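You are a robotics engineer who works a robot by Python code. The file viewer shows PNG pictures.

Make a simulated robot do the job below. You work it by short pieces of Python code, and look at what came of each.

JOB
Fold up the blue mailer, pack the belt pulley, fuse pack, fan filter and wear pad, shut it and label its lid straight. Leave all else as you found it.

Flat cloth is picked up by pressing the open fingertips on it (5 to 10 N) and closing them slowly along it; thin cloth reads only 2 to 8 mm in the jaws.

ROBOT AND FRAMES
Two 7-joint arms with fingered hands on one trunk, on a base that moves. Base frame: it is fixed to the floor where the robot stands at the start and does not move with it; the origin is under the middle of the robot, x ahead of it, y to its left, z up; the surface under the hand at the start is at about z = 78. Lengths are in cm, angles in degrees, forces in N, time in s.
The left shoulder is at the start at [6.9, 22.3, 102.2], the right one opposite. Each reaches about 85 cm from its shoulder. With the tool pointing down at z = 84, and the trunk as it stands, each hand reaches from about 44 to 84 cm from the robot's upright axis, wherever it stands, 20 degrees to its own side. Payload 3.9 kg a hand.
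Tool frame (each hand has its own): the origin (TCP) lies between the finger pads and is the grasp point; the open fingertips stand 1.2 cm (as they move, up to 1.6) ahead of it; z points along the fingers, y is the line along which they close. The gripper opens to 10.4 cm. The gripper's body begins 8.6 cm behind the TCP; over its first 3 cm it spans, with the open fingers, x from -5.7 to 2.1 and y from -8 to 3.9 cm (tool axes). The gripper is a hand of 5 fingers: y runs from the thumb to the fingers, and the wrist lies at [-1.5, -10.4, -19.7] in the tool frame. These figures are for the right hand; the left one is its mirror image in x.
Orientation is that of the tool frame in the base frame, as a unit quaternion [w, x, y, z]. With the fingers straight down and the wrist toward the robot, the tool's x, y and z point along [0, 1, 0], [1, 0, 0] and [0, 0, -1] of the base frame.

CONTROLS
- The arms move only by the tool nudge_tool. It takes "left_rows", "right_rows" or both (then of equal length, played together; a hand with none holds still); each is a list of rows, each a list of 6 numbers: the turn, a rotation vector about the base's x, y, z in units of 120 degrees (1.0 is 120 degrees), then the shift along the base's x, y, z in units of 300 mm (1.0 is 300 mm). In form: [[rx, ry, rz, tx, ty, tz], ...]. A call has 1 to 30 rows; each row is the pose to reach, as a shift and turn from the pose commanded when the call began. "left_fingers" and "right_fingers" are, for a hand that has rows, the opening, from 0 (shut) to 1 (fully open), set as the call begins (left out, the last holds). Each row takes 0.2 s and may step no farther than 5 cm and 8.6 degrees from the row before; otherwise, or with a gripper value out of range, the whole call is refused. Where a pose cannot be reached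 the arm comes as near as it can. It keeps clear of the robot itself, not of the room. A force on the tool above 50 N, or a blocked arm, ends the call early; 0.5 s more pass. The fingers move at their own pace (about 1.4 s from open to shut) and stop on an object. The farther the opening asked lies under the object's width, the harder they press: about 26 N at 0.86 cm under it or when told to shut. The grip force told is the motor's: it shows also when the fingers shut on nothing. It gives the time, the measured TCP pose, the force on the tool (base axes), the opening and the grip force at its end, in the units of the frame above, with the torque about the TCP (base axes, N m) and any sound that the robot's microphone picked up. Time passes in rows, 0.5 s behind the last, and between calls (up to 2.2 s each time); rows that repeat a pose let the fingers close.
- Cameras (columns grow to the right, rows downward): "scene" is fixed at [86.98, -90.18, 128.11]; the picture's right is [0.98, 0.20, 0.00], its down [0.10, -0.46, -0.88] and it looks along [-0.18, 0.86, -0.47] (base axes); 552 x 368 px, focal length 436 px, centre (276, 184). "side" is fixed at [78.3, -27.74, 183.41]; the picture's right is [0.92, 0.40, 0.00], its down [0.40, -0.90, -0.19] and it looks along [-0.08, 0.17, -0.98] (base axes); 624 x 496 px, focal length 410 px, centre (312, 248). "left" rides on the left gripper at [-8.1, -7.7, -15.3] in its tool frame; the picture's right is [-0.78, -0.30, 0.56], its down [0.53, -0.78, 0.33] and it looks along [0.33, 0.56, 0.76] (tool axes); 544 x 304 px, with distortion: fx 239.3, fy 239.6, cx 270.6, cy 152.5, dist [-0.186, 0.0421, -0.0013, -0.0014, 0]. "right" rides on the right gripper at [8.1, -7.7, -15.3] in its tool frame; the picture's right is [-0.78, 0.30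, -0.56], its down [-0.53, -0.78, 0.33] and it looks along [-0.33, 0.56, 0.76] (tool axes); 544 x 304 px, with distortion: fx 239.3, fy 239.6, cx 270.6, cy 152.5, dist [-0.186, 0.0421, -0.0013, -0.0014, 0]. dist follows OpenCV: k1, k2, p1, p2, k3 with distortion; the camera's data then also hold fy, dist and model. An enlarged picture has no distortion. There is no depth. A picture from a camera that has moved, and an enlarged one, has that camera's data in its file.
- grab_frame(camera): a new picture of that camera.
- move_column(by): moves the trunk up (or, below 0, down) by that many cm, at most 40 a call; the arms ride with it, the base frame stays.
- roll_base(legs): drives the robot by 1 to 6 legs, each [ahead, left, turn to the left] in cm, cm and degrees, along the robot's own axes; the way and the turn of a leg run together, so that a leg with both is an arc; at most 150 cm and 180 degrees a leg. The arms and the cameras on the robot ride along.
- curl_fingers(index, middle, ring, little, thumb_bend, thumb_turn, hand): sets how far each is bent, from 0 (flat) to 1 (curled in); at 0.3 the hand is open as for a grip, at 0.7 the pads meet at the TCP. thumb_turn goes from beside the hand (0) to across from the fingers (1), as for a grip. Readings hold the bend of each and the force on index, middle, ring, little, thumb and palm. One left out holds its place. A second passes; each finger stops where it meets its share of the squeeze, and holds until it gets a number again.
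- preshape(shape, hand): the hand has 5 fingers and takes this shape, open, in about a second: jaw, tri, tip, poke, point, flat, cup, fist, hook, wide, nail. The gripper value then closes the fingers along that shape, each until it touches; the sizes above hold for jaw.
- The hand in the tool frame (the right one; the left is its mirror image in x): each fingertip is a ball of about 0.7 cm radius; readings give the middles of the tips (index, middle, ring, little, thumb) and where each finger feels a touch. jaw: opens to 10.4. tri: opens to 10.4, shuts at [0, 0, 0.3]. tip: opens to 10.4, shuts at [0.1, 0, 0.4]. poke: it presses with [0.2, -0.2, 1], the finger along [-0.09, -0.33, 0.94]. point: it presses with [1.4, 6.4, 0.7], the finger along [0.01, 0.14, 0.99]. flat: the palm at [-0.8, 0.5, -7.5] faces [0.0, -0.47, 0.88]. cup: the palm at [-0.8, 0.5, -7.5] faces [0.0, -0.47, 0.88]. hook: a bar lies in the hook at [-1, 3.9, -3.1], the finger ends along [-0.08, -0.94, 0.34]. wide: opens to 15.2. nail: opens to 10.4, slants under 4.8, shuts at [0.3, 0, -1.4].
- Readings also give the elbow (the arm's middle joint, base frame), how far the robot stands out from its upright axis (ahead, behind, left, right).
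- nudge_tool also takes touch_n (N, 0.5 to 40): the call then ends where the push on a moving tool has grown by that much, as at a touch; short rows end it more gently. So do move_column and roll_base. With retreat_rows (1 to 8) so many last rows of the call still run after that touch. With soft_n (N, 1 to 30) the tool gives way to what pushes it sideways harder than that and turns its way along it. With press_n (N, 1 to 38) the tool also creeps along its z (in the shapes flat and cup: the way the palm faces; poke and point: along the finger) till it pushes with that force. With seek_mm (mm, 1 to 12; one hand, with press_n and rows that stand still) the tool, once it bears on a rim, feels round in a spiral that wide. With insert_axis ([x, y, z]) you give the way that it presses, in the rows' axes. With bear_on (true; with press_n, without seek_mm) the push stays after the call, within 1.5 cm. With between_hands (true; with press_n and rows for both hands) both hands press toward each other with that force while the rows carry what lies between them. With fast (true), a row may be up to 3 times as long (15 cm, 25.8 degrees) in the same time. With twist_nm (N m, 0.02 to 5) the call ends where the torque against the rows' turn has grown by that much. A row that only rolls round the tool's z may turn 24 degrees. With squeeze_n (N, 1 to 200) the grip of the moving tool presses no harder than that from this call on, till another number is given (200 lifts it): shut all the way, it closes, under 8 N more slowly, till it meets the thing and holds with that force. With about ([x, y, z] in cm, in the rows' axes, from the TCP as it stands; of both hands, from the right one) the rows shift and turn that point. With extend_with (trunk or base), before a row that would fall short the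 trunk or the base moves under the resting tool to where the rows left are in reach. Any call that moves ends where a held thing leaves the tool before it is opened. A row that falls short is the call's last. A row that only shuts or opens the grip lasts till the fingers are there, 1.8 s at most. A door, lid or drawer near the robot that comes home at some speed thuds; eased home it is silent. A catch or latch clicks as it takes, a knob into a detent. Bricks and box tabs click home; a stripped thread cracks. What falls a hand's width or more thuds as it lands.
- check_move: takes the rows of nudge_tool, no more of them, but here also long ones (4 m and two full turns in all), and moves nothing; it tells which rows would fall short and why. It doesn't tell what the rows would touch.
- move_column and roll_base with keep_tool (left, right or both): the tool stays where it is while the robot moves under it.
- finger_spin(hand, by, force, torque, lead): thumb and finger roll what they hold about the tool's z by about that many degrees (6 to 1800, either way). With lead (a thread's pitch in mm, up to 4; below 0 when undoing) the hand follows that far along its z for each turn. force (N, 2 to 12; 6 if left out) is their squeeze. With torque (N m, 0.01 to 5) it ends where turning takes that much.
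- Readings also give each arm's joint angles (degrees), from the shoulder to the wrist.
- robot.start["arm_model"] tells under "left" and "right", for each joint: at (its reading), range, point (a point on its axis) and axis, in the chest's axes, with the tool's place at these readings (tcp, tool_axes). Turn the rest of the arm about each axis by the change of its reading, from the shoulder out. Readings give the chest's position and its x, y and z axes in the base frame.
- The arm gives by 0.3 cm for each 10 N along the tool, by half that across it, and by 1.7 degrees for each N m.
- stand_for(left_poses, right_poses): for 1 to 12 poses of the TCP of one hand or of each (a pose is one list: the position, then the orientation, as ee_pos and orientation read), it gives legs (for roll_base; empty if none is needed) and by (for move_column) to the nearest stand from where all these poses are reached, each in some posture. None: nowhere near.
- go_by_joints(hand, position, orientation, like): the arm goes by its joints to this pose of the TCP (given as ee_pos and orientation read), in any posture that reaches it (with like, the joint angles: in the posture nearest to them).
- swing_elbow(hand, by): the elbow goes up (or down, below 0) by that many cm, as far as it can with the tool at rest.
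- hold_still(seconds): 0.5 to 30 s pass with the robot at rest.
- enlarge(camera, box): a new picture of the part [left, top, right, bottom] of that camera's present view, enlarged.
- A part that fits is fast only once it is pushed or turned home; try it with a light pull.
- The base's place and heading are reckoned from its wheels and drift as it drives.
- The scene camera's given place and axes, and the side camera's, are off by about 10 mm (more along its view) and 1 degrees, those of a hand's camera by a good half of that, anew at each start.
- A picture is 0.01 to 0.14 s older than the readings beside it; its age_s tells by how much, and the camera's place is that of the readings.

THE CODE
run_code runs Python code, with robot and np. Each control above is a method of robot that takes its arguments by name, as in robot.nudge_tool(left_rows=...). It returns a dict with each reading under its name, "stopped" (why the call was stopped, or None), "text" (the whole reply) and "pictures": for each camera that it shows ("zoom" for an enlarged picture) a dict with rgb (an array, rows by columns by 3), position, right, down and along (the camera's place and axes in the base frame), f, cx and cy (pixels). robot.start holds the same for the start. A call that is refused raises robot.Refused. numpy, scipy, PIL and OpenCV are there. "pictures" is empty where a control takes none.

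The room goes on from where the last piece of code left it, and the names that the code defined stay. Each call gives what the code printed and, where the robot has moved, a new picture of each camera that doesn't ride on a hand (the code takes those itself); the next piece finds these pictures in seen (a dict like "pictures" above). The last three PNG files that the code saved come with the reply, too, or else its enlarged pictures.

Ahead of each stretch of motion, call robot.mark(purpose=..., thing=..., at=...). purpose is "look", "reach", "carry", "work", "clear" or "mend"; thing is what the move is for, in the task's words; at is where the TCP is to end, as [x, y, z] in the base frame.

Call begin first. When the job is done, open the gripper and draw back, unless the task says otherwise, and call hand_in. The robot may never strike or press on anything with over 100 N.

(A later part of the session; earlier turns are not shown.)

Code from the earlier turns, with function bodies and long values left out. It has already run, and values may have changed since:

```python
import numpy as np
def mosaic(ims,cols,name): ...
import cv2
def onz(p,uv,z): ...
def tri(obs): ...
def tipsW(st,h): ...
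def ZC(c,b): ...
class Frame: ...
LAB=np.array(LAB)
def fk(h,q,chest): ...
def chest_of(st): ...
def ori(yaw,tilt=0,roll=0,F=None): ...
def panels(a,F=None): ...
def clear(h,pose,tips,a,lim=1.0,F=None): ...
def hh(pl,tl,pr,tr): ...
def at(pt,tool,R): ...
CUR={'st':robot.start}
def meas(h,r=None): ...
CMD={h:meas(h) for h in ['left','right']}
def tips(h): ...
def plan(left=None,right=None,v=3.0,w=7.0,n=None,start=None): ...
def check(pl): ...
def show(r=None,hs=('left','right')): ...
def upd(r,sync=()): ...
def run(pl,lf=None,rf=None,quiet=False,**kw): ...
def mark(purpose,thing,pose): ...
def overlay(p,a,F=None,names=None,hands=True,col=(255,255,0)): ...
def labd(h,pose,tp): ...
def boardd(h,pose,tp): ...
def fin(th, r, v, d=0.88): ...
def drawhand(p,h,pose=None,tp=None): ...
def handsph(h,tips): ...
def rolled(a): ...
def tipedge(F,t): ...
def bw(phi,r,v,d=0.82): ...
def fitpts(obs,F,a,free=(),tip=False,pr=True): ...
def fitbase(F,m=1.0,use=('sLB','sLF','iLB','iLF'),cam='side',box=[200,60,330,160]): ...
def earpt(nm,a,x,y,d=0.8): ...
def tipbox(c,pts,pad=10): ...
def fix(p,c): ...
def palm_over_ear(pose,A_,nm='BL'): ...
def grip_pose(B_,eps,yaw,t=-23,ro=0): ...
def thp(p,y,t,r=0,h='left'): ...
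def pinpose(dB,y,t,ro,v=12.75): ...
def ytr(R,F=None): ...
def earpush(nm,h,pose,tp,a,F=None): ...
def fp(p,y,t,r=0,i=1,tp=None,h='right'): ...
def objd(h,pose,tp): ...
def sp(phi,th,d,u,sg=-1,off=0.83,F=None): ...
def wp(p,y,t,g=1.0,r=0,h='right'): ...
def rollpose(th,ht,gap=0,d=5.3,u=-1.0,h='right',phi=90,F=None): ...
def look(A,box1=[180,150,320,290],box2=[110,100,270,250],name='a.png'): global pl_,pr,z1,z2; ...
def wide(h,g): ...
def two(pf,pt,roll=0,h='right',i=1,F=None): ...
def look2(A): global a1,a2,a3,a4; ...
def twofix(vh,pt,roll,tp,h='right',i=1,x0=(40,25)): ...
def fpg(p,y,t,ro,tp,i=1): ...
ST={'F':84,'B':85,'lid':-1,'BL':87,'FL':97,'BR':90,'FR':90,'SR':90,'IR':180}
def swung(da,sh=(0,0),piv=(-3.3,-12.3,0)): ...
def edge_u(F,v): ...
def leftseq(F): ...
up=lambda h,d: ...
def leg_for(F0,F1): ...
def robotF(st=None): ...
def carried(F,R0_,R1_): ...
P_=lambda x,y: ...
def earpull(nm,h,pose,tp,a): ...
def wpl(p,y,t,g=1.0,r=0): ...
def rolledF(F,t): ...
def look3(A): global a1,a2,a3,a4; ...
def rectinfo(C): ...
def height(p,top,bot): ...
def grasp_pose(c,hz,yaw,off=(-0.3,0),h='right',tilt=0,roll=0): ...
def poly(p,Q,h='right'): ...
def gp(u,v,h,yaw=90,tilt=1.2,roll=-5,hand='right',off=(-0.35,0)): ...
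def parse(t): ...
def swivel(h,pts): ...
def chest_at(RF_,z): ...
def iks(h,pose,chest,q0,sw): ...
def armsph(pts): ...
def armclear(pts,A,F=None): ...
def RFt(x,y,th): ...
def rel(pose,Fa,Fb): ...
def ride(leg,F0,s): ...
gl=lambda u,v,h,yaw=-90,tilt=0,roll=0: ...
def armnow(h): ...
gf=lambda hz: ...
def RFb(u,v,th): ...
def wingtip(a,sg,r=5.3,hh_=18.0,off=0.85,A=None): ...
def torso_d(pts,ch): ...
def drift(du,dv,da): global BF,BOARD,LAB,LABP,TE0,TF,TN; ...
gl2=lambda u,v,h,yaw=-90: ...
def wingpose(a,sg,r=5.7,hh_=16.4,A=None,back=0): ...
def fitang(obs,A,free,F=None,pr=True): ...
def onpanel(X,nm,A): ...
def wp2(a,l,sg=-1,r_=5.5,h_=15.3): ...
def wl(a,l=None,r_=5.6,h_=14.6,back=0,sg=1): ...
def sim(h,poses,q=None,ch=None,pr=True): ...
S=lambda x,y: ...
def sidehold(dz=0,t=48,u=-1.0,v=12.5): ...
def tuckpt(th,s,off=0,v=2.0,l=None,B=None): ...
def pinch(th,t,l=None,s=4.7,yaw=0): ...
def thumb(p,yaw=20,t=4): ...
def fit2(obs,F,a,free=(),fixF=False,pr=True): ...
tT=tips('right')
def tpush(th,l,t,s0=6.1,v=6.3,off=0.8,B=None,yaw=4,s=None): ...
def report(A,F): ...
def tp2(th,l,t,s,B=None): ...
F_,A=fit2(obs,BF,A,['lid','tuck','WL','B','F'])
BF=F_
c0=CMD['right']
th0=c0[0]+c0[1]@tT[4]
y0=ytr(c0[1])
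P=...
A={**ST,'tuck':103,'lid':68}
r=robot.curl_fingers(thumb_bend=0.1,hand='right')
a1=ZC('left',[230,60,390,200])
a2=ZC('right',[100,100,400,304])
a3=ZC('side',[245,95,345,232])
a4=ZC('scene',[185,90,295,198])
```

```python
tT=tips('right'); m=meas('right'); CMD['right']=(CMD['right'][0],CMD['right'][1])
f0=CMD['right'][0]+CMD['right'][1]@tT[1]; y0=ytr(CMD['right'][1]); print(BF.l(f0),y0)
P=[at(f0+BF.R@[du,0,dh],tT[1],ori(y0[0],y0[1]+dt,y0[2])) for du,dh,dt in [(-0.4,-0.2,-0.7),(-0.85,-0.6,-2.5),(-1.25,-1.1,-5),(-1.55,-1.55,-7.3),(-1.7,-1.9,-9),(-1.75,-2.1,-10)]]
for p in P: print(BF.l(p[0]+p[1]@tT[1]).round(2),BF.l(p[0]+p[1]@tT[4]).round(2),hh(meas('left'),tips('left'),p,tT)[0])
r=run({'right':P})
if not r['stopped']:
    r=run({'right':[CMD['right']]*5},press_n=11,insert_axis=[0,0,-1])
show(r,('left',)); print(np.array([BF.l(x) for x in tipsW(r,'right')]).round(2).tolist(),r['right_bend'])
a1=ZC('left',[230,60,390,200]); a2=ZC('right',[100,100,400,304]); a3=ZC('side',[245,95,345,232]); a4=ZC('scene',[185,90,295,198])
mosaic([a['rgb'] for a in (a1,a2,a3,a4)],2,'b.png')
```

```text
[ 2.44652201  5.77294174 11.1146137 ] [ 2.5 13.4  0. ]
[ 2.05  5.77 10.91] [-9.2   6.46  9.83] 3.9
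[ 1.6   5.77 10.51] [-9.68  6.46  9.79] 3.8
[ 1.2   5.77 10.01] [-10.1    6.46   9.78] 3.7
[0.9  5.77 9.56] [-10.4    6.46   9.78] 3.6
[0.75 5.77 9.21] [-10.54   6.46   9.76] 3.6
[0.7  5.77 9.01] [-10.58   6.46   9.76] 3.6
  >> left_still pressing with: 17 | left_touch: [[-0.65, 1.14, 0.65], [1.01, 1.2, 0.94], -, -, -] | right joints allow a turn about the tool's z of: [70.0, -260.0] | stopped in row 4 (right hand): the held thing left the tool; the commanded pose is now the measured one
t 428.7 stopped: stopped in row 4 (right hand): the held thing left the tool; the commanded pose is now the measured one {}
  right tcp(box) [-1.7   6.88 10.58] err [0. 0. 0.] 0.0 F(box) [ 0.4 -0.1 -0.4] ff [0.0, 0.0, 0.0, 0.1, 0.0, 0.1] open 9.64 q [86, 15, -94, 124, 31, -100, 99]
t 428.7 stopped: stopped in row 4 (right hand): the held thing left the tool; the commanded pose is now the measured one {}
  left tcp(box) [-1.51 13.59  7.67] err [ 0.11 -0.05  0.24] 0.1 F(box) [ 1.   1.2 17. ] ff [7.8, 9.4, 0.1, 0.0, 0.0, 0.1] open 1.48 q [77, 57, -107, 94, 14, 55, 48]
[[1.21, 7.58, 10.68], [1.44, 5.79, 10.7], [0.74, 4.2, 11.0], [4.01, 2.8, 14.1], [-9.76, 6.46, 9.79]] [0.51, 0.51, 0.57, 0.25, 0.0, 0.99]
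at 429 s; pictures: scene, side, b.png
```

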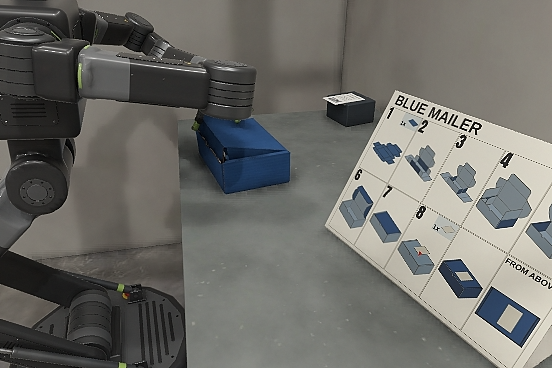

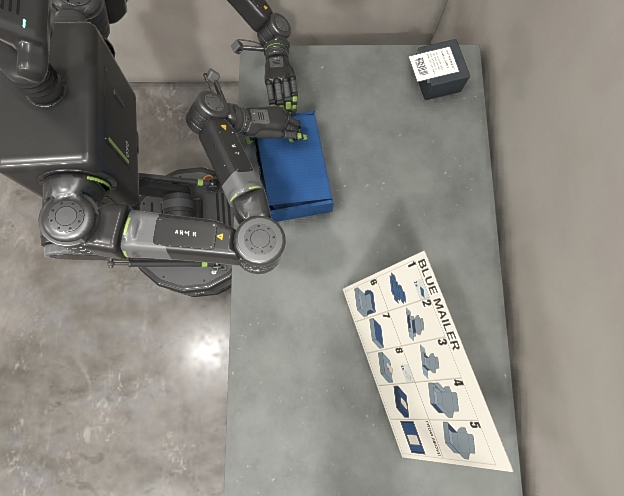

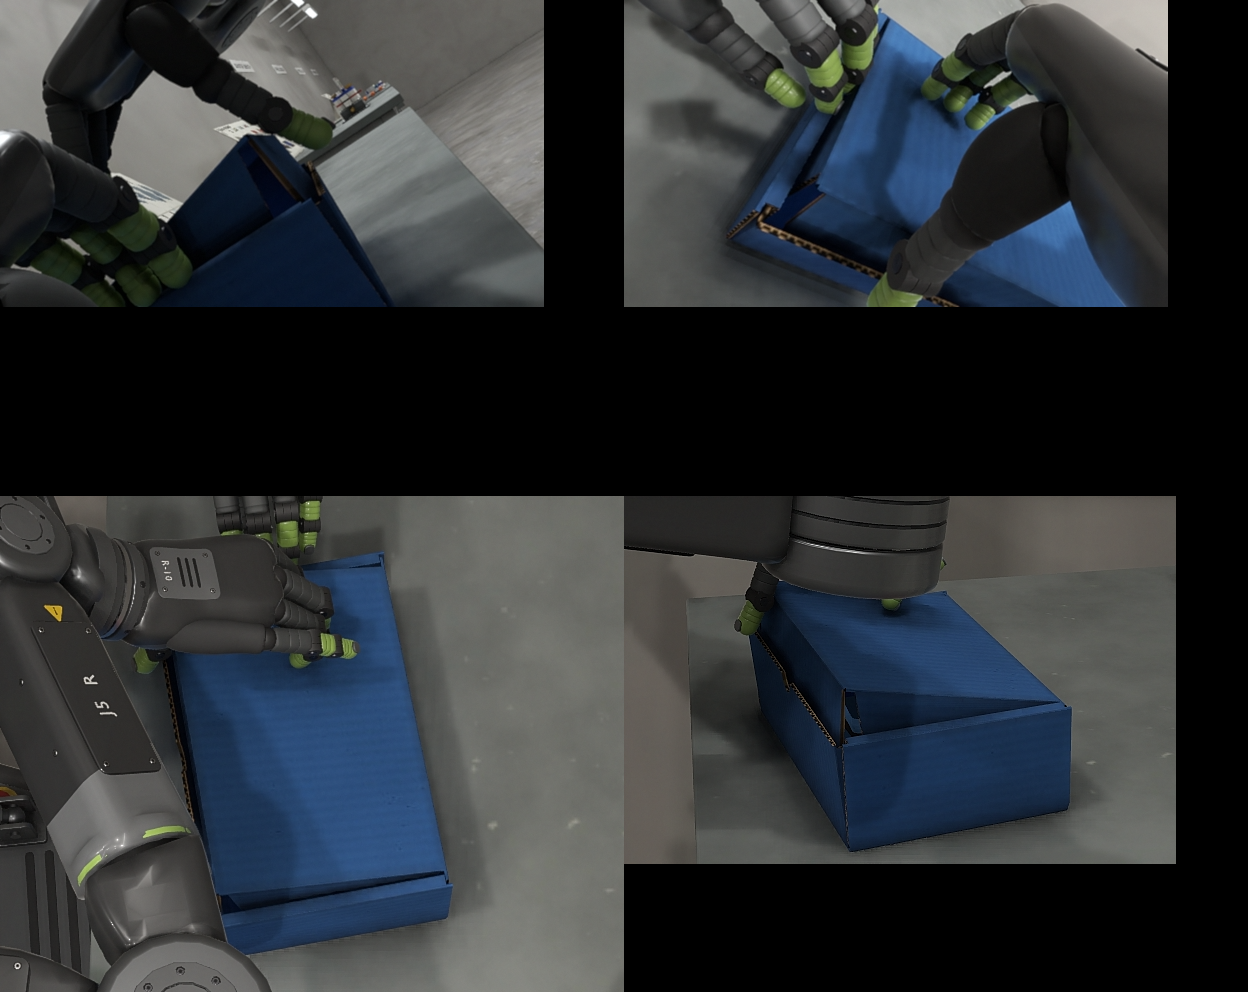

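```python
tT=tips('right'); f0=CMD['right'][0]+CMD['right'][1]@tT[1]; y0=ytr(CMD['right'][1]); print(BF.l(f0),y0)
P=[at(f0+BF.R@[du,0,dh],tT[1],ori(y0[0],y0[1]+dt,y0[2])) for du,dh,dt in [(-0.7,-0.35,-1),(-1.4,-0.85,-2.3),(-1.8,-1.3,-3.6),(-1.95,-1.6,-4.5)]]
for p in P: print(BF.l(p[0]+p[1]@tT[1]).round(2),BF.l(p[0]+p[1]@tT[4]).round(2),hh(meas('left'),tips('left'),p,tT)[0])
r=run({'right':P})
if not r['stopped']:
    r=run({'right':[CMD['right']]*5},press_n=11,insert_axis=[0,0,-1])
show(r,('left',)); print(np.array([BF.l(x) for x in tipsW(r,'right')]).round(2).tolist(),r['right_bend'])
a1=ZC('left',[230,60,390,200]); a2=ZC('right',[100,100,400,304]); a3=ZC('side',[245,95,345,232]); a4=ZC('scene',[185,90,295,198])
mosaic([a['rgb'] for a in (a1,a2,a3,a4)],2,'b.png')
```

```text
[ 1.44068992  5.7862268  10.7006335 ] [ 2.4 12.   0.3]
[ 0.74  5.79 10.35] [-10.48   6.45   9.64] 3.5
[0.04 5.79 9.85] [-11.19   6.45   9.39] 3.4
[-0.36  5.79  9.4 ] [-11.6    6.45   9.2 ] 3.3
[-0.51  5.79  9.1 ] [-11.75   6.45   9.07] 3.3
  >> left_still pressing with: 17 | left_touch: [[-0.64, 1.04, 0.73], [1.2, 1.08, 0.76], -, -, -] | right_touch: [[0.95, 3.33, 1.44], [-0.9, 3.14, 1.31], -, -, -] | right joints allow a turn about the tool's z of: [70.0, -260.0]
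t 429.9 stopped: None {}
  right tcp(box) [-3.64  7.02  9.35] err [0.   0.15 0.13] 0.5 F(box) [1.5 0.  2. ] ff [0.5, 1.9, 0.0, 0.0, 0.0, 0.0] open 9.72 q [84, 14, -93, 125, 34, -101, 100]
  >> left_mean force: [0.05, 0.42, 16.57] | left_still pressing with: 17 | left_touch: [[-0.65, 1.12, 0.73], [1.06, 1.12, 0.78], -, -, -] | right_mean force: [0.01, -0.48, 5.08] | right_touch: [[0.96, 3.27, 1.32], [-0.98, 3.05, 1.28], -, -, -] | right joints allow a turn about the tool's z of: [70.0, -260.0]
t 431.5 stopped: None {}
  right tcp(box) [-3.58  6.99  8.8 ] err [0. 0. 0.] 0.0 F(box) [-0.6 -0.5  8.1] ff [8.4, 1.0, 0.0, 0.0, 0.1, 0.0] open 9.79 q [83, 14, -94, 125, 32, -101, 100]
t 431.5 stopped: None {}
  left tcp(box) [-1.51 13.59  7.65] err [ 0.11 -0.05  0.22] 0.0 F(box) [-0.4  0.5 17.3] ff [8.4, 8.8, 0.0, 0.1, 0.1, 0.0] open 1.37 q [77, 57, -107, 94, 14, 55, 48]
[[-0.58, 7.7, 8.69], [-0.42, 5.87, 8.65], [-1.12, 4.31, 9.05], [2.33, 2.9, 11.93], [-11.8, 6.65, 8.7]] [0.51, 0.51, 0.57, 0.25, 0.0, 0.98]
at 431 s; pictures: scene, side, b.png
```

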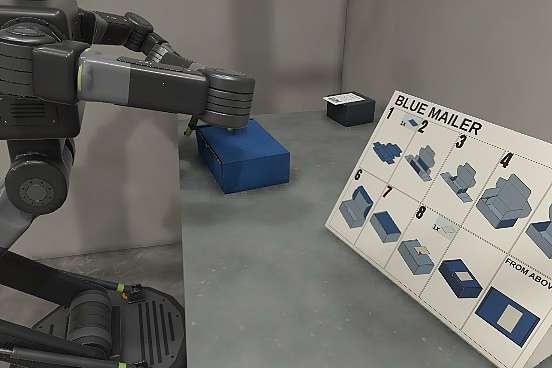

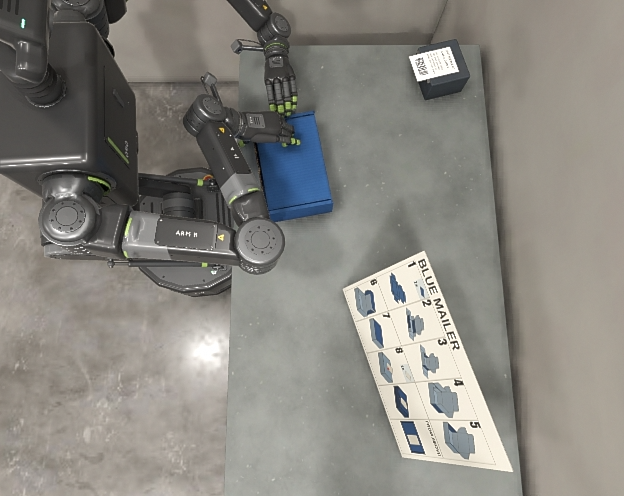

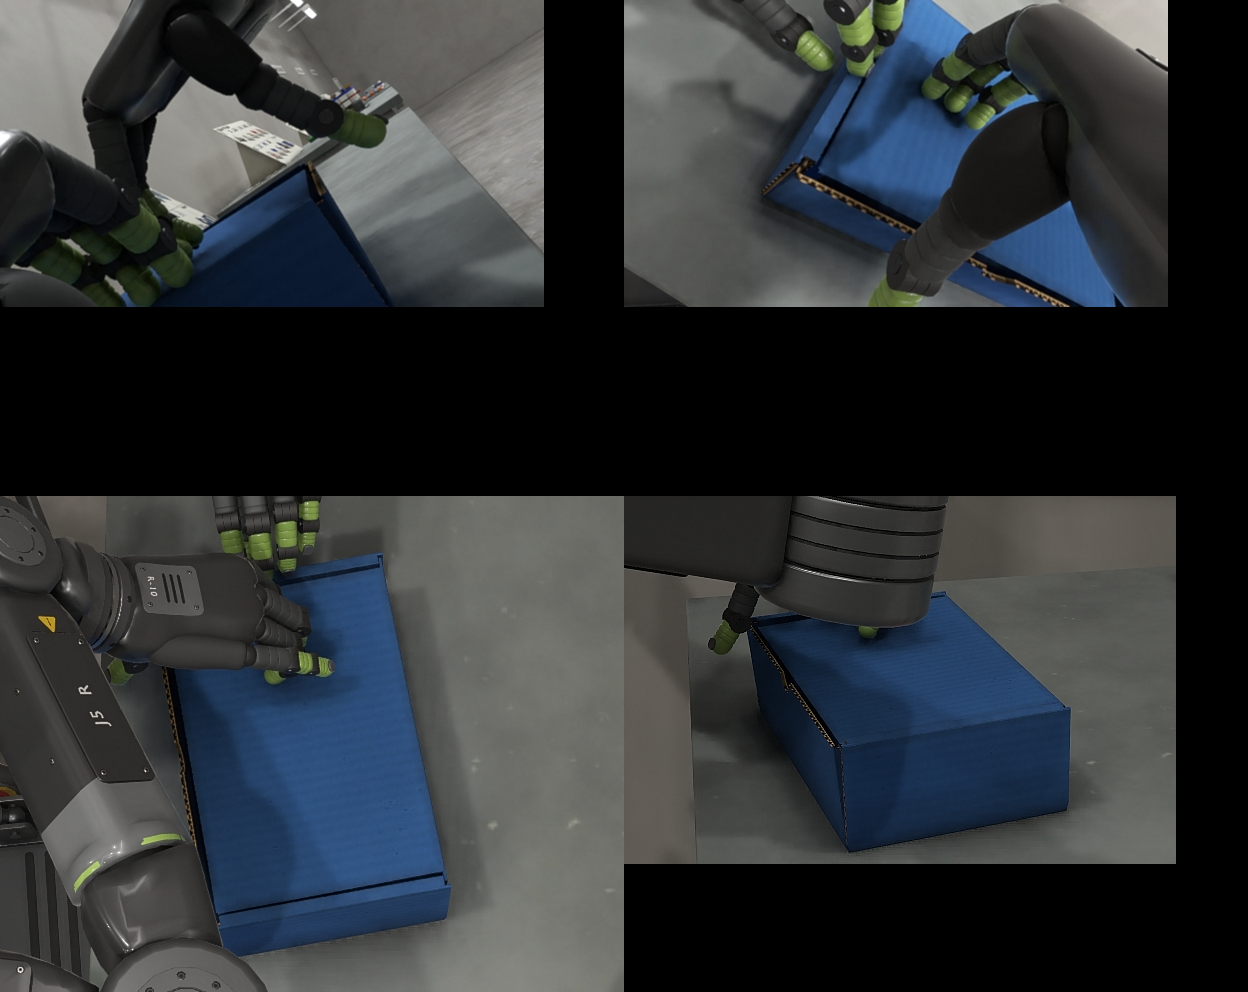

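```python
a1=ZC('side',[398,32,482,104]); a2=ZC('scene',[315,82,385,132]); a3=ZC('scene',[415,205,552,345]); a4=ZC('side',[385,365,470,462])
mosaic([a['rgb'] for a in (a1,a2,a3,a4)],2,'b.png')
mosaic([poly(a1,LAB),poly(a2,LAB)],2,'a.png')
```

```text
at 431 s; pictures: b.png, a.png
```

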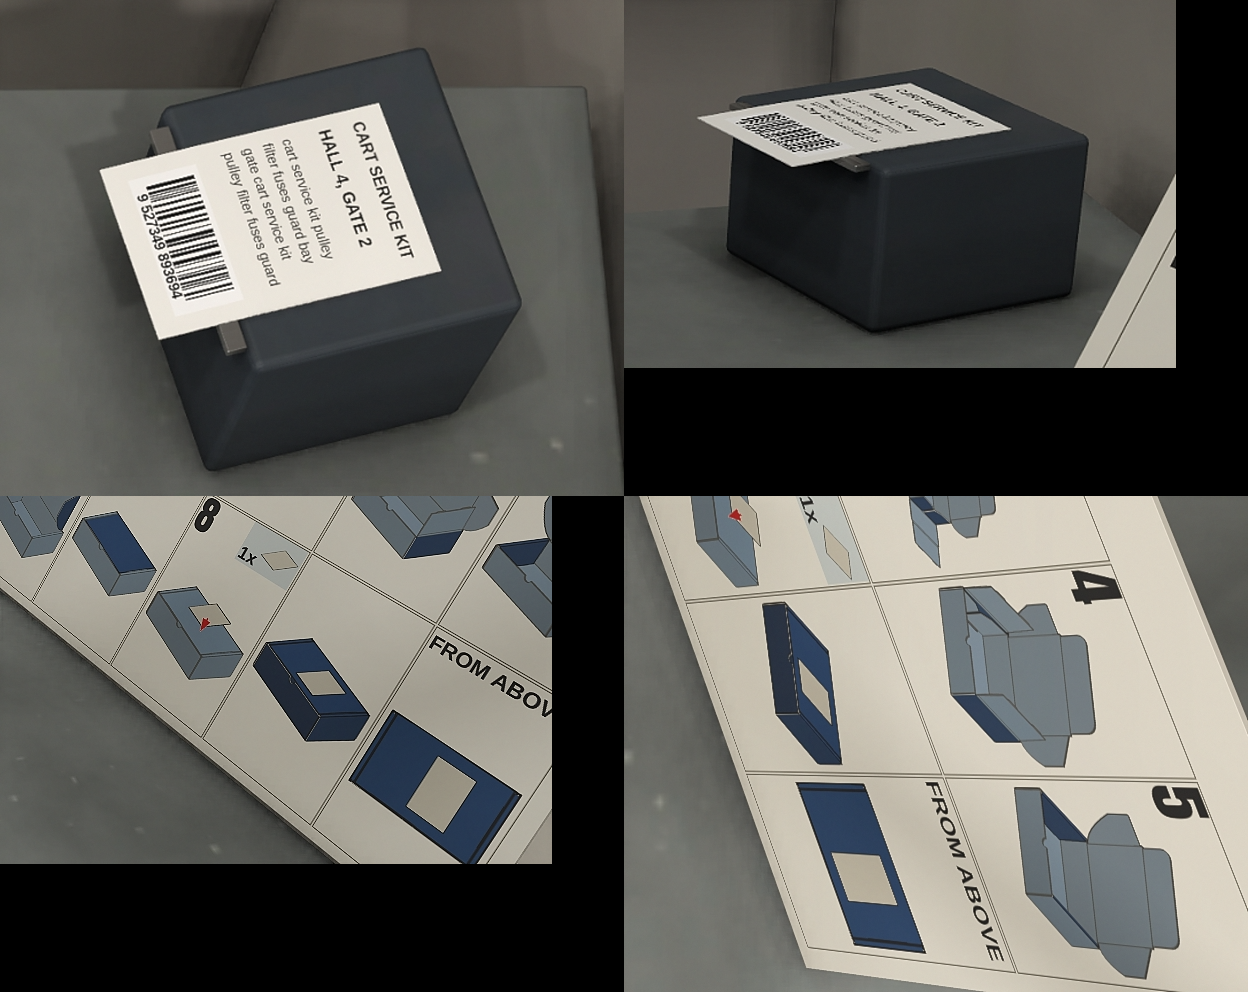

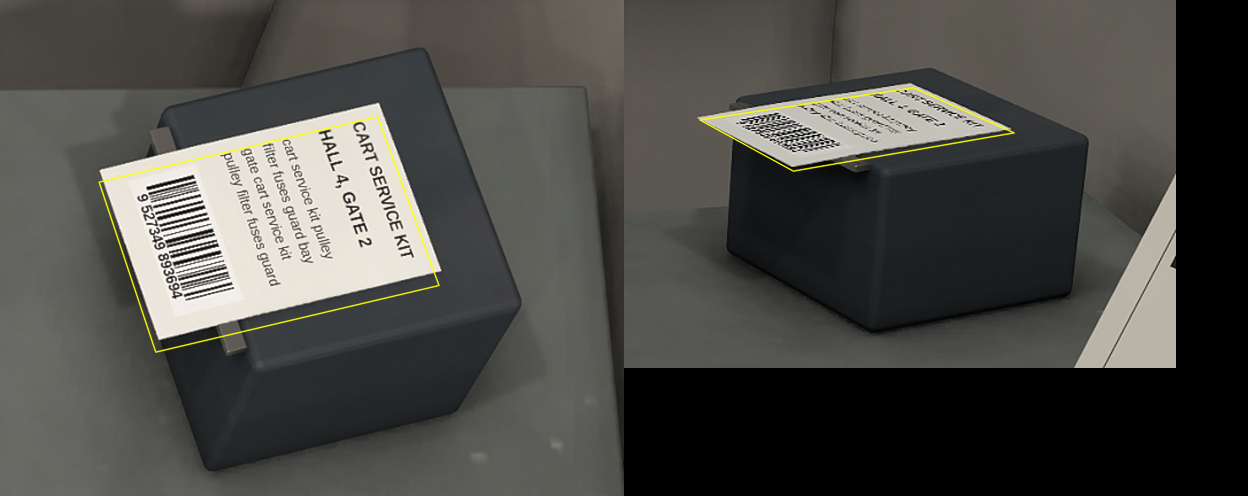

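```python
o1=[(100,169),(379,103),(441,270),(158,339)]; o2=[(697-624,118),(913-624,84),(1011-624,129),(791-624,166)]
T=[tri([(a1,np.array(p,float)),(a2,np.array(q,float))]) for p,q in zip(o1,o2)]
LAB=np.array([t[0] for t in T]); print(LAB.round(2),[t[1] for t in T]); print(np.linalg.norm(LAB-np.roll(LAB,1,0),axis=1))
d=LAB[1]-LAB[0]+LAB[2]-LAB[3]; print(np.degrees(np.arctan2(d[1],d[0])))
bar=tri([(a1,np.array((227,355.))),(a2,np.array((857-624,170.)))]); cor=tri([(a1,np.array((253,370.))),(a2,np.array((880-624,175.)))]); print(bar,cor)
LF=Frame(*LAB[[0,3]].mean(0)[:2],np.degrees(np.arctan2(d[1],d[0]))); print(LF.l(bar[0]),LF.l(cor[0]),LF.l(onz(a1,(207,470),78)))
b=ZC('side',[398,412,442,458]); c=ZC('scene',[480,275,552,340]); mosaic([b['rgb'],c['rgb']],2,'a.png')
H=cv2.getPerspectiveTransform(np.float32([(796,783),(864,785),(925,952),(853,944)]),np.float32([(-8.2,12.73),(8.2,12.73),(8.2,-12.73),(-8.2,-12.73)]))
print(cv2.perspectiveTransform(np.float32([[(832,852),(879,854),(897,905),(848,900)]]),H).round(2))
```

```text
[[70.65 50.36 85.54]
 [79.52 57.63 85.61]
 [84.31 51.78 85.63]
 [75.49 44.44 85.58]] [[array([-0.2, -0.1]), array([ 0.2, -0. ])], [array([1.4, 0.3]), array([-1.2,  0. ])], [array([ 0., -0.]), array([0., 0.])], [array([-0.4, -0.1]), array([ 0.4, -0. ])]]
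[ 7.65315839 11.4679139   7.56074053 11.47190862]
39.56389808477752
(array([78.20044145, 45.04157907, 85.42325221]), [array([0.7, 0.2]), array([-0.6,  0. ])]) (array([79.26989398, 44.92829043, 85.3241821 ]), [array([-1.3, -0.4]), array([ 1.3, -0. ])])
[ 2.4509415  -5.08364117  7.42325221] [ 3.20324033 -5.8521524   7.3241821 ] [ 3.47101868 -5.72254716  0.        ]
[[[-5.33  1.77]
  [ 5.81  1.94]
  [ 5.69 -5.86]
  [-5.59 -5.75]]]
at 431 s; pictures: a.png
```

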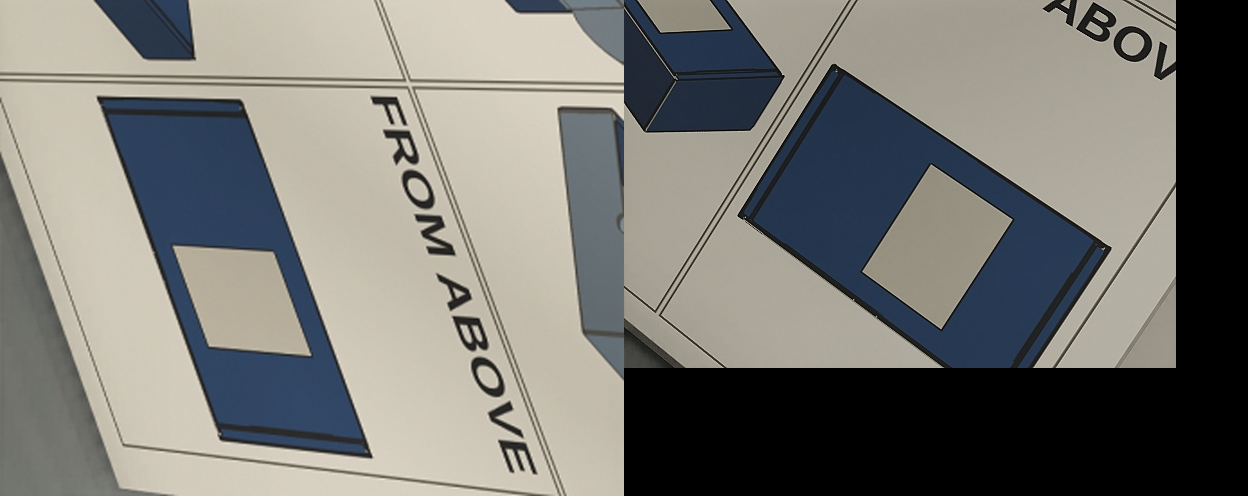

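```python
a3=ZC('side',[245,95,345,232]); a4=ZC('scene',[185,90,295,198])
obs=[(a3,S(382,555),'SL',(8.0,-8.2)),(a3,S(449,886),'SR',(8.0,8.2)),(a3,S(446,918),'base',(8.15,-12.73,-0.1)),(a4,S(849,851),'base',(-8.15,-12.73,-0.1)),(a4,S(1067,810),'base',(8.15,-12.73,-0.1)),(a4,S(1070,709),'SR',(8.0,8.2)),(a4,S(749,621),'F',(7.95,-12.3))]
print(panels(ST)['SR'][2]@BF.R)
BF,A=fit2(obs,BF,{**ST,'lid':89,'B':91,'tuck':90},['F']); ST.update(A)
ex,ey=LF.R[:,0],LF.R[:,1]
LABP=np.array([LF.w([x,y,z]) for x in np.r_[0,1.2,2.45,np.linspace(3.3,14,8)] for y in np.linspace(-5.8,5.8,9) for z in (np.linspace(0,7.5,6) if x>3 else [7.6] if abs(y)<4 or x>2 else [])])
def labpose(x,dz=0,t=62,y=0): return at(LF.w([x,y,7.6+dz]),[0,-0.1,0.3],ori(0,t,0,LF))
ch=chest_of(CUR['st']); L0=meas('left'); R0=meas('right'); tL=wide('left',0.24)-[0,0,0.15]; tRc=wide('right',0.1)
q,e,pts=iks('left',labpose(1.6),ch,np.array([63,24,-71,41,66,27,1.]),70); print(BF.l(labpose(1.6)[0]),q.round(),e,np.linalg.norm(pts[5]-pts[1]),armclear(pts,ST),pts[5][2]-78,pts[3][2]-78)
WLp=[(L0[0]+BF.R@[0,0.3,1.2],L0[1],0.9),(L0[0]+BF.R@[1.5,2,4.8],ori(-84,54,0)),(BF.w([11,19.5,15.5]),ori(-52,55,0)),(BF.w([24,20,15]),ori(-14,58,0)),labpose(-4.5,2.0,61)+(2.0,),labpose(-1.8,0.1)+(1.2,)]
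Rpark=(BF.w([1,-19,17]),ori(40,15,0))
WRp=[(R0[0]+[0,0,1.2],R0[1],0.9),(R0[0]+BF.R@[0.5,-2,5],ori(5,8,0)),Rpark]
pl=plan(left=WLp,right=WRp,w=8); qs=sim('left',pl['left'],pr=False); qr=sim('right',pl['right'],pr=False)
for a,b,q,q2 in zip(pl['left'],pl['right'],qs,qr):
    pts=fk('left',q,ch)[2]
    print(BF.l(a[0]).round(1),clear('left',a,tL,ST,2.5),labd('left',a,tL),q.round().astype(int).tolist(),armclear(pts,ST)[0],round(pts[5][2]-78,1),'|',BF.l(b[0]).round(1),hh(a,tL,b,tRc)[0],boardd('right',b,tRc))
check(pl);
```

```text
[1.00000000e+00 1.97089346e-17 0.00000000e+00]
fit [55.18  9.72 35.75] shift [ 0.05 -0.04] {'F': 87.3} res [0.08 0.15 0.11 0.23 0.13 0.08 0.03]
[37.9139582  20.22427043  7.82913623] [ 63.  17. -71.  45. 119.  43. -55.] 3.120530993019616e-11 59.713166051622764 (5.0, 'SL') 7.864921729385102 16.93654576259152
[-1.6 13.7  7.5] {'FL': ('index3', 1.09), 'BL': ('ring3', 2.02), 'lid': ('middle3', 0.34), 'WL': ('middle3', 0.47), 'SL': ('index3', 0.62), 'IL': ('middle3', 0.43)} 31.3 [76, 56, -107, 94, 14, 55, 48] 17.6 10.3 | [-3.6  7.1  8.8] 2.6 37.2
[-1.5 13.9  8.4] {'FL': ('thumb3', 1.76), 'BL': ('thumb3', 2.28), 'lid': ('middle3', 1.22), 'WL': ('middle3', 1.35), 'SL': ('index3', 1.38), 'IL': ('middle3', 1.29)} 31.4 [77, 57, -107, 95, 14, 55, 49] 17.8 11.1 | [-3.6  7.1  9.2] 2.7 37.2
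[-1.1 14.4 10.2] {'FL': ('thumb3', 2.44), 'SL': ('thumb3', 2.03)} 32.3 [79, 60, -107, 98, 14, 52, 51] 18.8 13.1 | [-3.6  7.1  9.9] 3.2 37.3
[ 0.1 15.7 12.6] {} 32.6 [81, 65, -105, 104, 18, 44, 50] 20.8 15.7 | [-3.5  6.8 11. ] 4.7 37.2
[ 2.  16.9 13.7] {} 31.0 [80, 68, -103, 106, 22, 39, 48] 21.9 16.8 | [-3.3  5.9 12.8] 7.1 36.6
[ 4.6 17.9 14.6] {} 28.8 [78, 70, -99, 107, 28, 33, 44] 22.5 17.6 | [-3.1  4.9 13.8] 9.9 35.8
[ 7.6 18.8 15.2] {} 26.3 [74, 70, -94, 107, 37, 27, 36] 22.5 18.1 | [-2.9  4.  14.3] 13.0 34.9
[10.4 19.4 15.5] {} 24.0 [67, 69, -85, 108, 48, 20, 25] 21.8 18.3 | [-2.6  2.9 14.6] 16.2 33.9
[13.  19.8 15.5] {} 21.9 [52, 65, -66, 108, 64, 11, 5] 20.5 18.1 | [-2.4  1.8 15. ] 19.0 32.9
[15.7 20.  15.4] {} 19.6 [62, 63, -77, 107, 108, 18, -37] 18.6 17.9 | [-2.2  0.6 15.3] 19.4 31.8
[18.4 20.1 15.3] {} 17.4 [67, 60, -83, 106, 127, 28, -54] 16.2 17.5 | [-1.9 -0.7 15.6] 18.0 30.7
[21.  20.  15.2] {} 15.4 [68, 55, -85, 104, 136, 37, -62] 13.8 17.1 | [-1.7 -2.  15.9] 16.6 29.4
[23.3 20.  15.1] {} 13.7 [69, 50, -85, 100, 140, 43, -67] 11.6 16.7 | [-1.4 -3.5 16.1] 16.1 28.1
[25.2 20.  14.7] {} 12.1 [69, 46, -85, 96, 142, 48, -69] 9.7 16.2 | [-1.2 -5.  16.3] 16.3 26.7
[27.  19.9 13.8] {} 10.3 [68, 42, -85, 92, 142, 52, -70] 7.5 15.0 | [-0.9 -6.6 16.5] 17.0 25.3
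[28.6 19.9 12.6] {} 8.4 [67, 37, -84, 86, 141, 56, -70] 5.2 13.5 | [-0.6 -8.3 16.6] 18.1 23.8
[30.1 19.8 11.3] {} 6.5 [66, 33, -84, 80, 140, 58, -69] 3.3 12.0 | [ -0.3 -10.1  16.8] 19.9 22.2
[31.4 19.8 10.2] {'B': ('wrist', 2.09), 'BL': ('wrist', 2.07), 'SL': ('wrist', 1.65), 'IL': ('wrist', 2.31)} 4.9 [66, 30, -84, 74, 138, 58, -67] 2.1 10.7 | [ -0.1 -12.   16.9] 22.0 20.5
[32.5 19.8  9.4] {'B': ('wrist', 2.02), 'BL': ('wrist', 1.99), 'SL': ('wrist', 1.57), 'IL': ('wrist', 2.29)} 3.6 [66, 28, -85, 69, 136, 57, -64] 2.1 9.7 | [  0.3 -14.   16.9] 24.3 18.8
[33.5 19.9  8.7] {'B': ('wrist', 2.26), 'BL': ('wrist', 2.22), 'SL': ('wrist', 1.8)} 2.6 [66, 26, -85, 65, 135, 55, -61] 2.3 8.9 | [  0.6 -16.1  17. ] 26.6 17.1
[34.3 20.   8.1] {'SL': ('wrist', 2.17), 'table': ('wrist', 2.2)} 1.8 [66, 24, -85, 61, 133, 54, -59] 2.7 8.2 | [  0.9 -18.3  17. ] 28.9 15.3
[34.5 20.   7.9] {'SL': ('wrist', 2.31), 'table': ('wrist', 2.0)} 1.6 [66, 24, -85, 59, 132, 54, -58] 2.8 8.0 | [  1. -19.  17.] 29.7 14.7
check: every row is in reach
left fingertips at the last pose, as now bent (base frame): [[72.8, 46.4, 86.4], [71.7, 47.7, 86.4], [70.4, 48.8, 86.6], [68.7, 49.4, 87.3], [71.2, 45.9, 83.7]]
right fingertips at the last pose, as now bent (base frame): [[67.3, -2.1, 94.6], [69.0, -2.4, 94.8], [70.4, -3.6, 95.1], [72.6, -0.9, 98.3], [65.2, -13.2, 93.5]]
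at 431 s; pictures: scene, side, 988_zoom.png, 989_zoom.png
```

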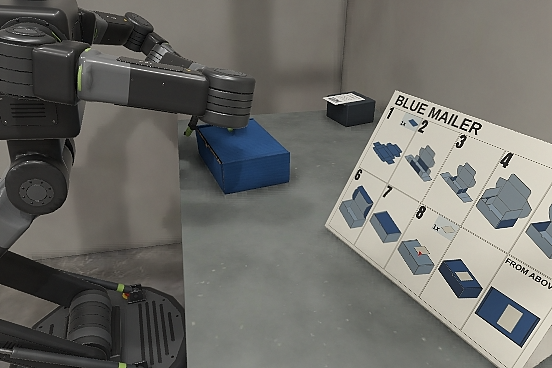

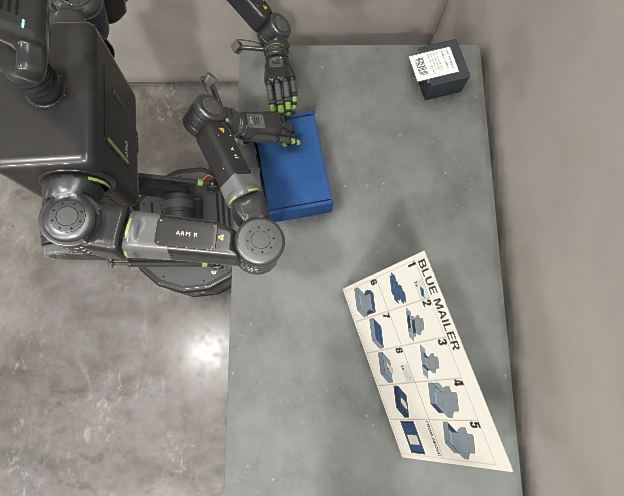

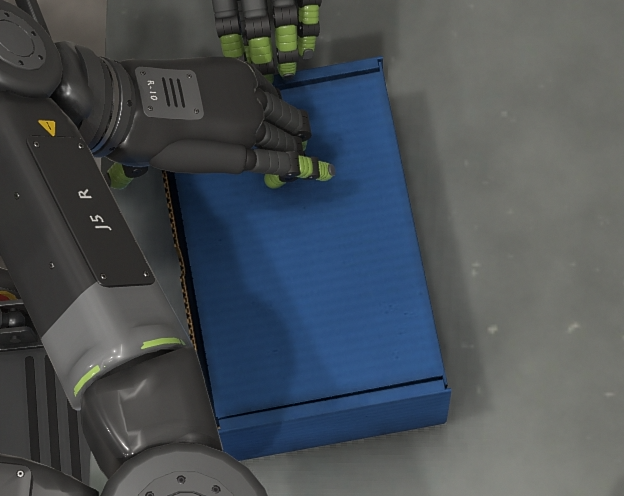

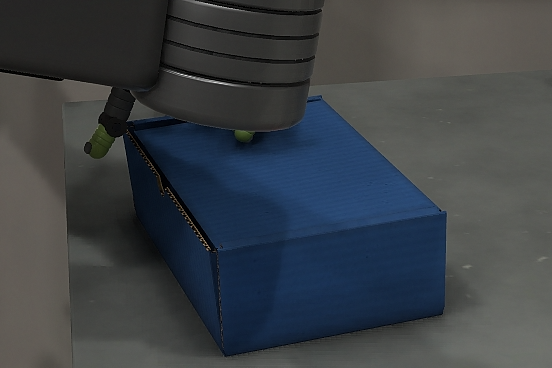

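```python
WLp=[(L0[0]+BF.R@[0,0.3,1.2],L0[1],0.9),(L0[0]+BF.R@[1.5,2,4.8],ori(-84,54,0)),(BF.w([11,20,15.5]),ori(-52,55,0)),(BF.w([25,21,16]),ori(-16,57,0)),labpose(-3.0,3.8,60)+(2.0,),labpose(-1.0,0.1)+(1.2,)]
pl=plan(left=WLp,right=WRp,w=7.5)
print([(clear('left',a,tL,ST,3.0),labd('left',a,tL)) for a in pl['left'][-7:]])
CMD['left']=(L0[0]-[0,0,0.9],L0[1]); CMD['right']=(R0[0]-[0,0,0.3],R0[1])
mark('reach','label',labpose(1.6))
r=run(pl,lf=0.24)
print(np.array([LF.l(x) for x in tipsW(r,'left')]).round(2).tolist())
a1=ZC('left',[200,110,380,280]); a2=ZC('side',[370,25,470,115]); a3=ZC('scene',[290,60,390,140]); a4=ZC('scene',[185,90,295,198])
mosaic([poly(a,LAB,'left') for a in (a1,a2,a3)]+[overlay(a4,ST,names=['lid','F','SR'])],2,'a.png')
```

```text
[({}, 6.5), ({}, 4.7), ({'SL': ('wrist', 2.81)}, 3.3), ({'SL': ('wrist', 2.61)}, 2.4), ({'SL': ('wrist', 2.6)}, 1.8), ({'SL': ('wrist', 2.71), 'table': ('wrist', 2.43)}, 2.0), ({'SL': ('wrist', 2.76), 'table': ('wrist', 2.0)}, 1.7)]
  >> left joints allow a turn about the tool's z of: [100.0, -300.0] | right joints allow a turn about the tool's z of: [150.0, -180.0]
t 437.5 stopped: None {}
  left tcp(box) [35.37 20.17  7.91] err [ 0.05  0.12 -0.02] 1.5 F(box) [0.8 0.1 0.6] ff [0.0, 0.1, 0.0, 0.0, 0.0, 0.0] open 3.55 q [66, 24, -83, 59, 134, 52, -60]
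  right tcp(box) [  1.07 -19.08  16.77] err [ 0.07 -0.08 -0.23] 0.9 F(box) [-1.1  0.5 -0.2] ff [0.1, 0.0, 0.1, 0.1, 0.1, 0.0] open 9.76 q [88, 76, -82, 122, 87, -41, 2]
[[0.3, -0.55, 9.83], [0.47, 1.21, 9.9], [0.09, 2.97, 10.21], [-0.94, 4.31, 10.89], [-2.15, 0.15, 5.51]]
at 438 s; pictures: scene, side, a.png
```

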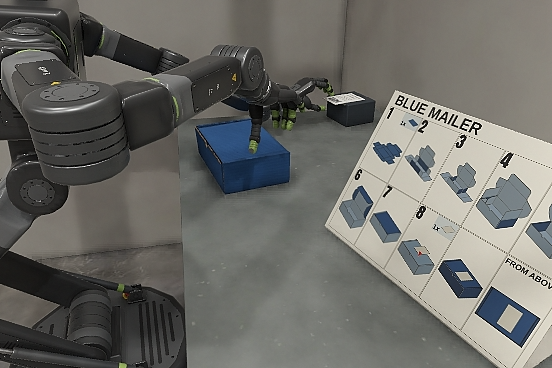

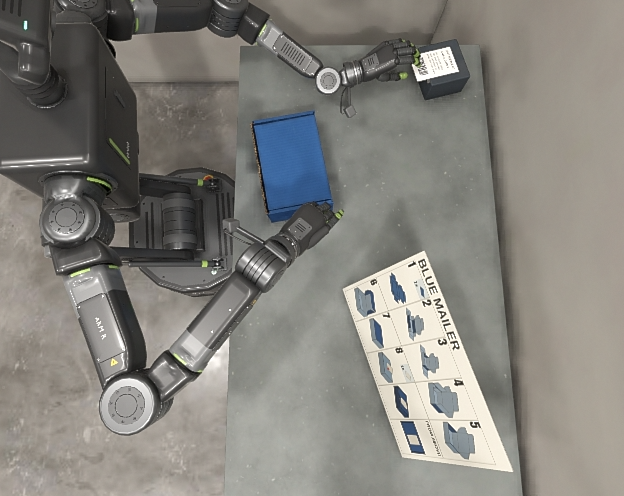

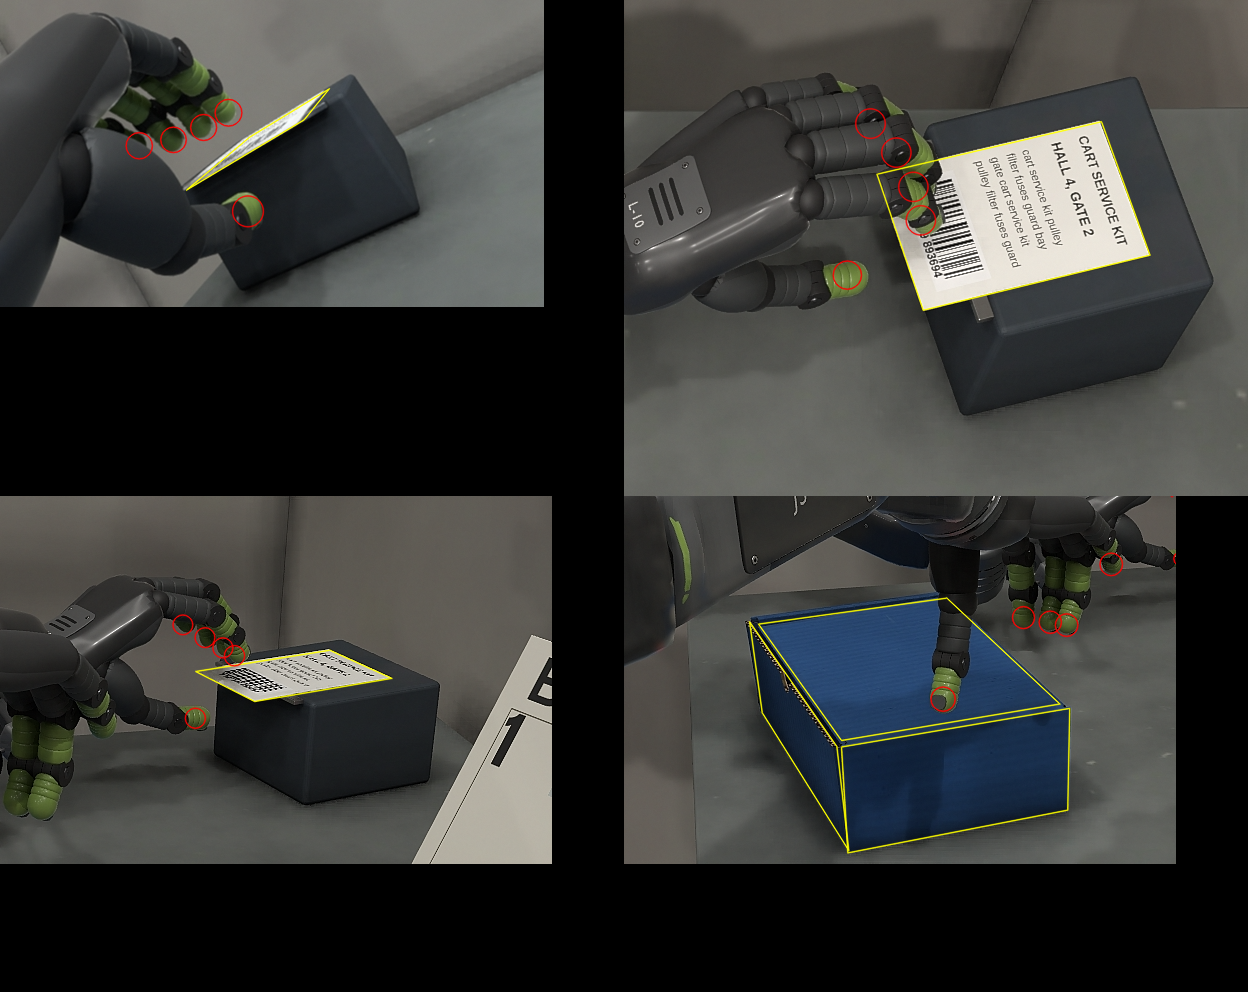

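```python
for h in('left','right'): CMD[h]=meas(h)
print(ytr(CMD['left'][1],LF))
pl=plan(left=[labpose(1.5,0.0)+(0.7,)])
r=run(pl)
print(np.array([LF.l(x) for x in tipsW(r,'left')]).round(2).tolist(),ytr(meas('left')[1],LF),LF.l(meas('left')[0]+meas('left')[1]@[0,-0.1,0.3]))
a1=ZC('left',[220,130,380,260]); a2=ZC('side',[380,30,470,110]); a3=ZC('scene',[300,70,380,130])
mosaic([poly(a,LAB,'left') for a in (a1,a2,a3)]+[a1['rgb']],2,'a.png')
```

```text
[ 0.2 60.5 -0.4]
  >> left joints allow a turn about the tool's z of: [160.0, -80.0]
t 438.8 stopped: None {}
  left tcp(box) [37.86 20.06  7.89] err [ 0.05 -0.15  0.06] 0.2 F(box) [ 0.2  1.  -0.3] ff [0.0, 0.0, 0.0, 0.0, 0.0, 0.0] open 3.55 q [67, 19, -83, 48, 128, 48, -53]
[[2.73, -0.84, 9.85], [2.9, 0.92, 9.93], [2.52, 2.68, 10.24], [1.47, 4.02, 10.9], [0.4, -0.11, 5.46]] [-0.1 62.2 -0.1] [ 1.53868872 -0.15663422  7.66158416]
at 439 s; pictures: scene, side, a.png
```

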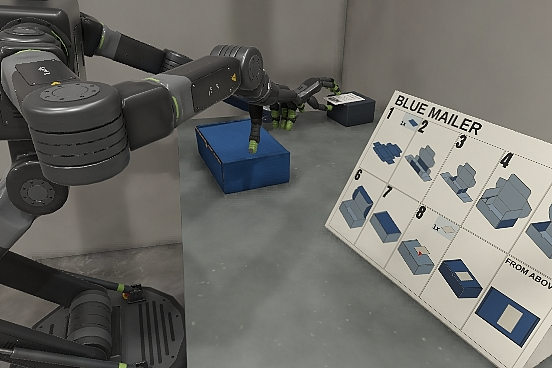

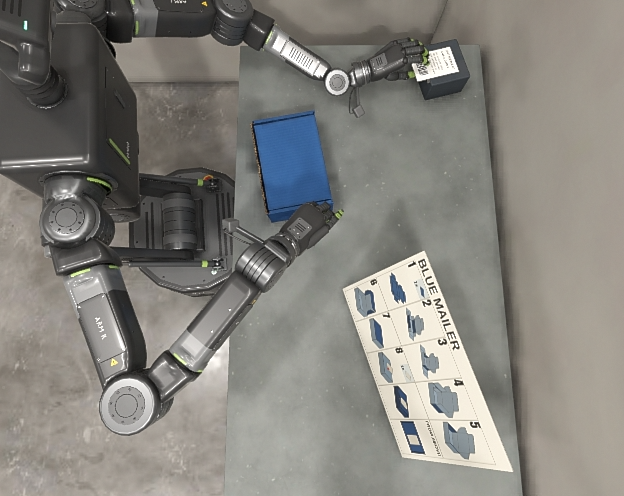

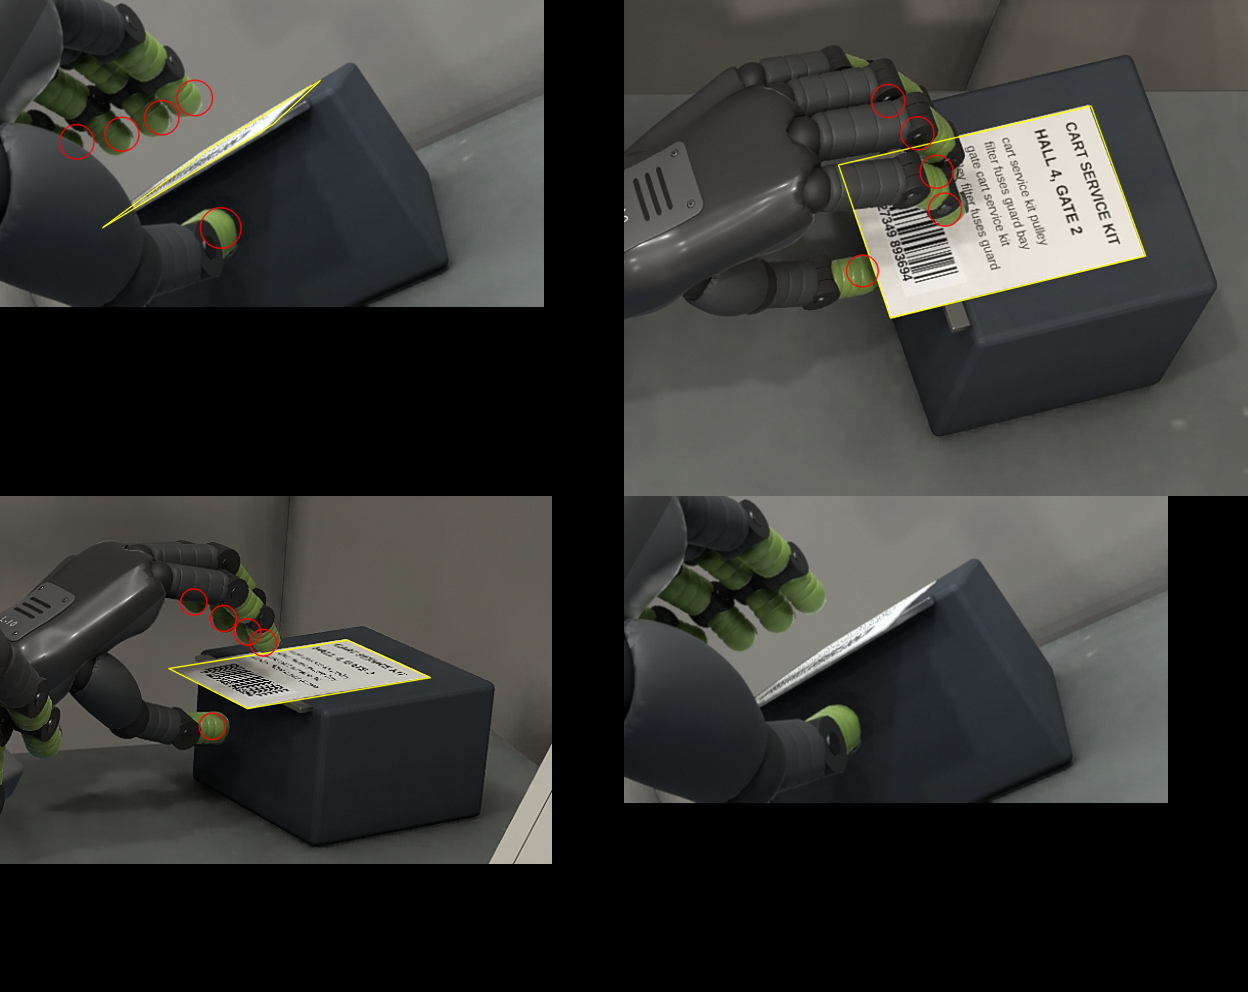

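```python
r=run({'left':[CMD['left']]*3},lf=0.0,squeeze_n=7)
print(np.array([LF.l(x) for x in tipsW(r,'left')]).round(2).tolist(),r['left_fingertips'],r['left_finger_force'])
a1=ZC('left',[220,130,380,260]); a2=ZC('side',[380,30,470,110]); a3=ZC('scene',[300,70,380,130])
mosaic([poly(a,LAB,'left') for a in (a1,a2,a3)]+[a1['rgb']],2,'a.png')
```

```text
>> left_mean force: [-0.2, -0.19, 0.95] | left_touch: [[-0.58, 0.15, 0.58], [1.06, 0.2, 0.71], [2.67, 0.06, 0.18], -, [-0.05, -0.16, -0.26]] | right_mean force: [0.08, -0.09, -0.15] | left joints allow a turn about the tool's z of: [160.0, -80.0]
t 441.0 stopped: None {}
  left tcp(box) [37.66 20.22  7.89] err [-0.16  0.01  0.06] 0.3 F(box) [-0.1 -1.   2.7] ff [2.4, 5.4, 2.3, 0.0, 5.7, 0.0] open 0.0 q [67, 19, -83, 48, 128, 48, -53]
[[1.79, -0.66, 8.35], [1.96, 1.12, 8.31], [1.47, 2.75, 8.35], [0.2, 4.26, 8.71], [1.07, -0.01, 7.23]] [[-0.68, 0.71, 0.37], [1.1, 0.76, 0.54], [2.73, 0.57, 0.1], [4.25, 0.29, -1.19], [-0.03, -0.61, 0.26]] 6.5
at 441 s; pictures: scene, side, a.png
```

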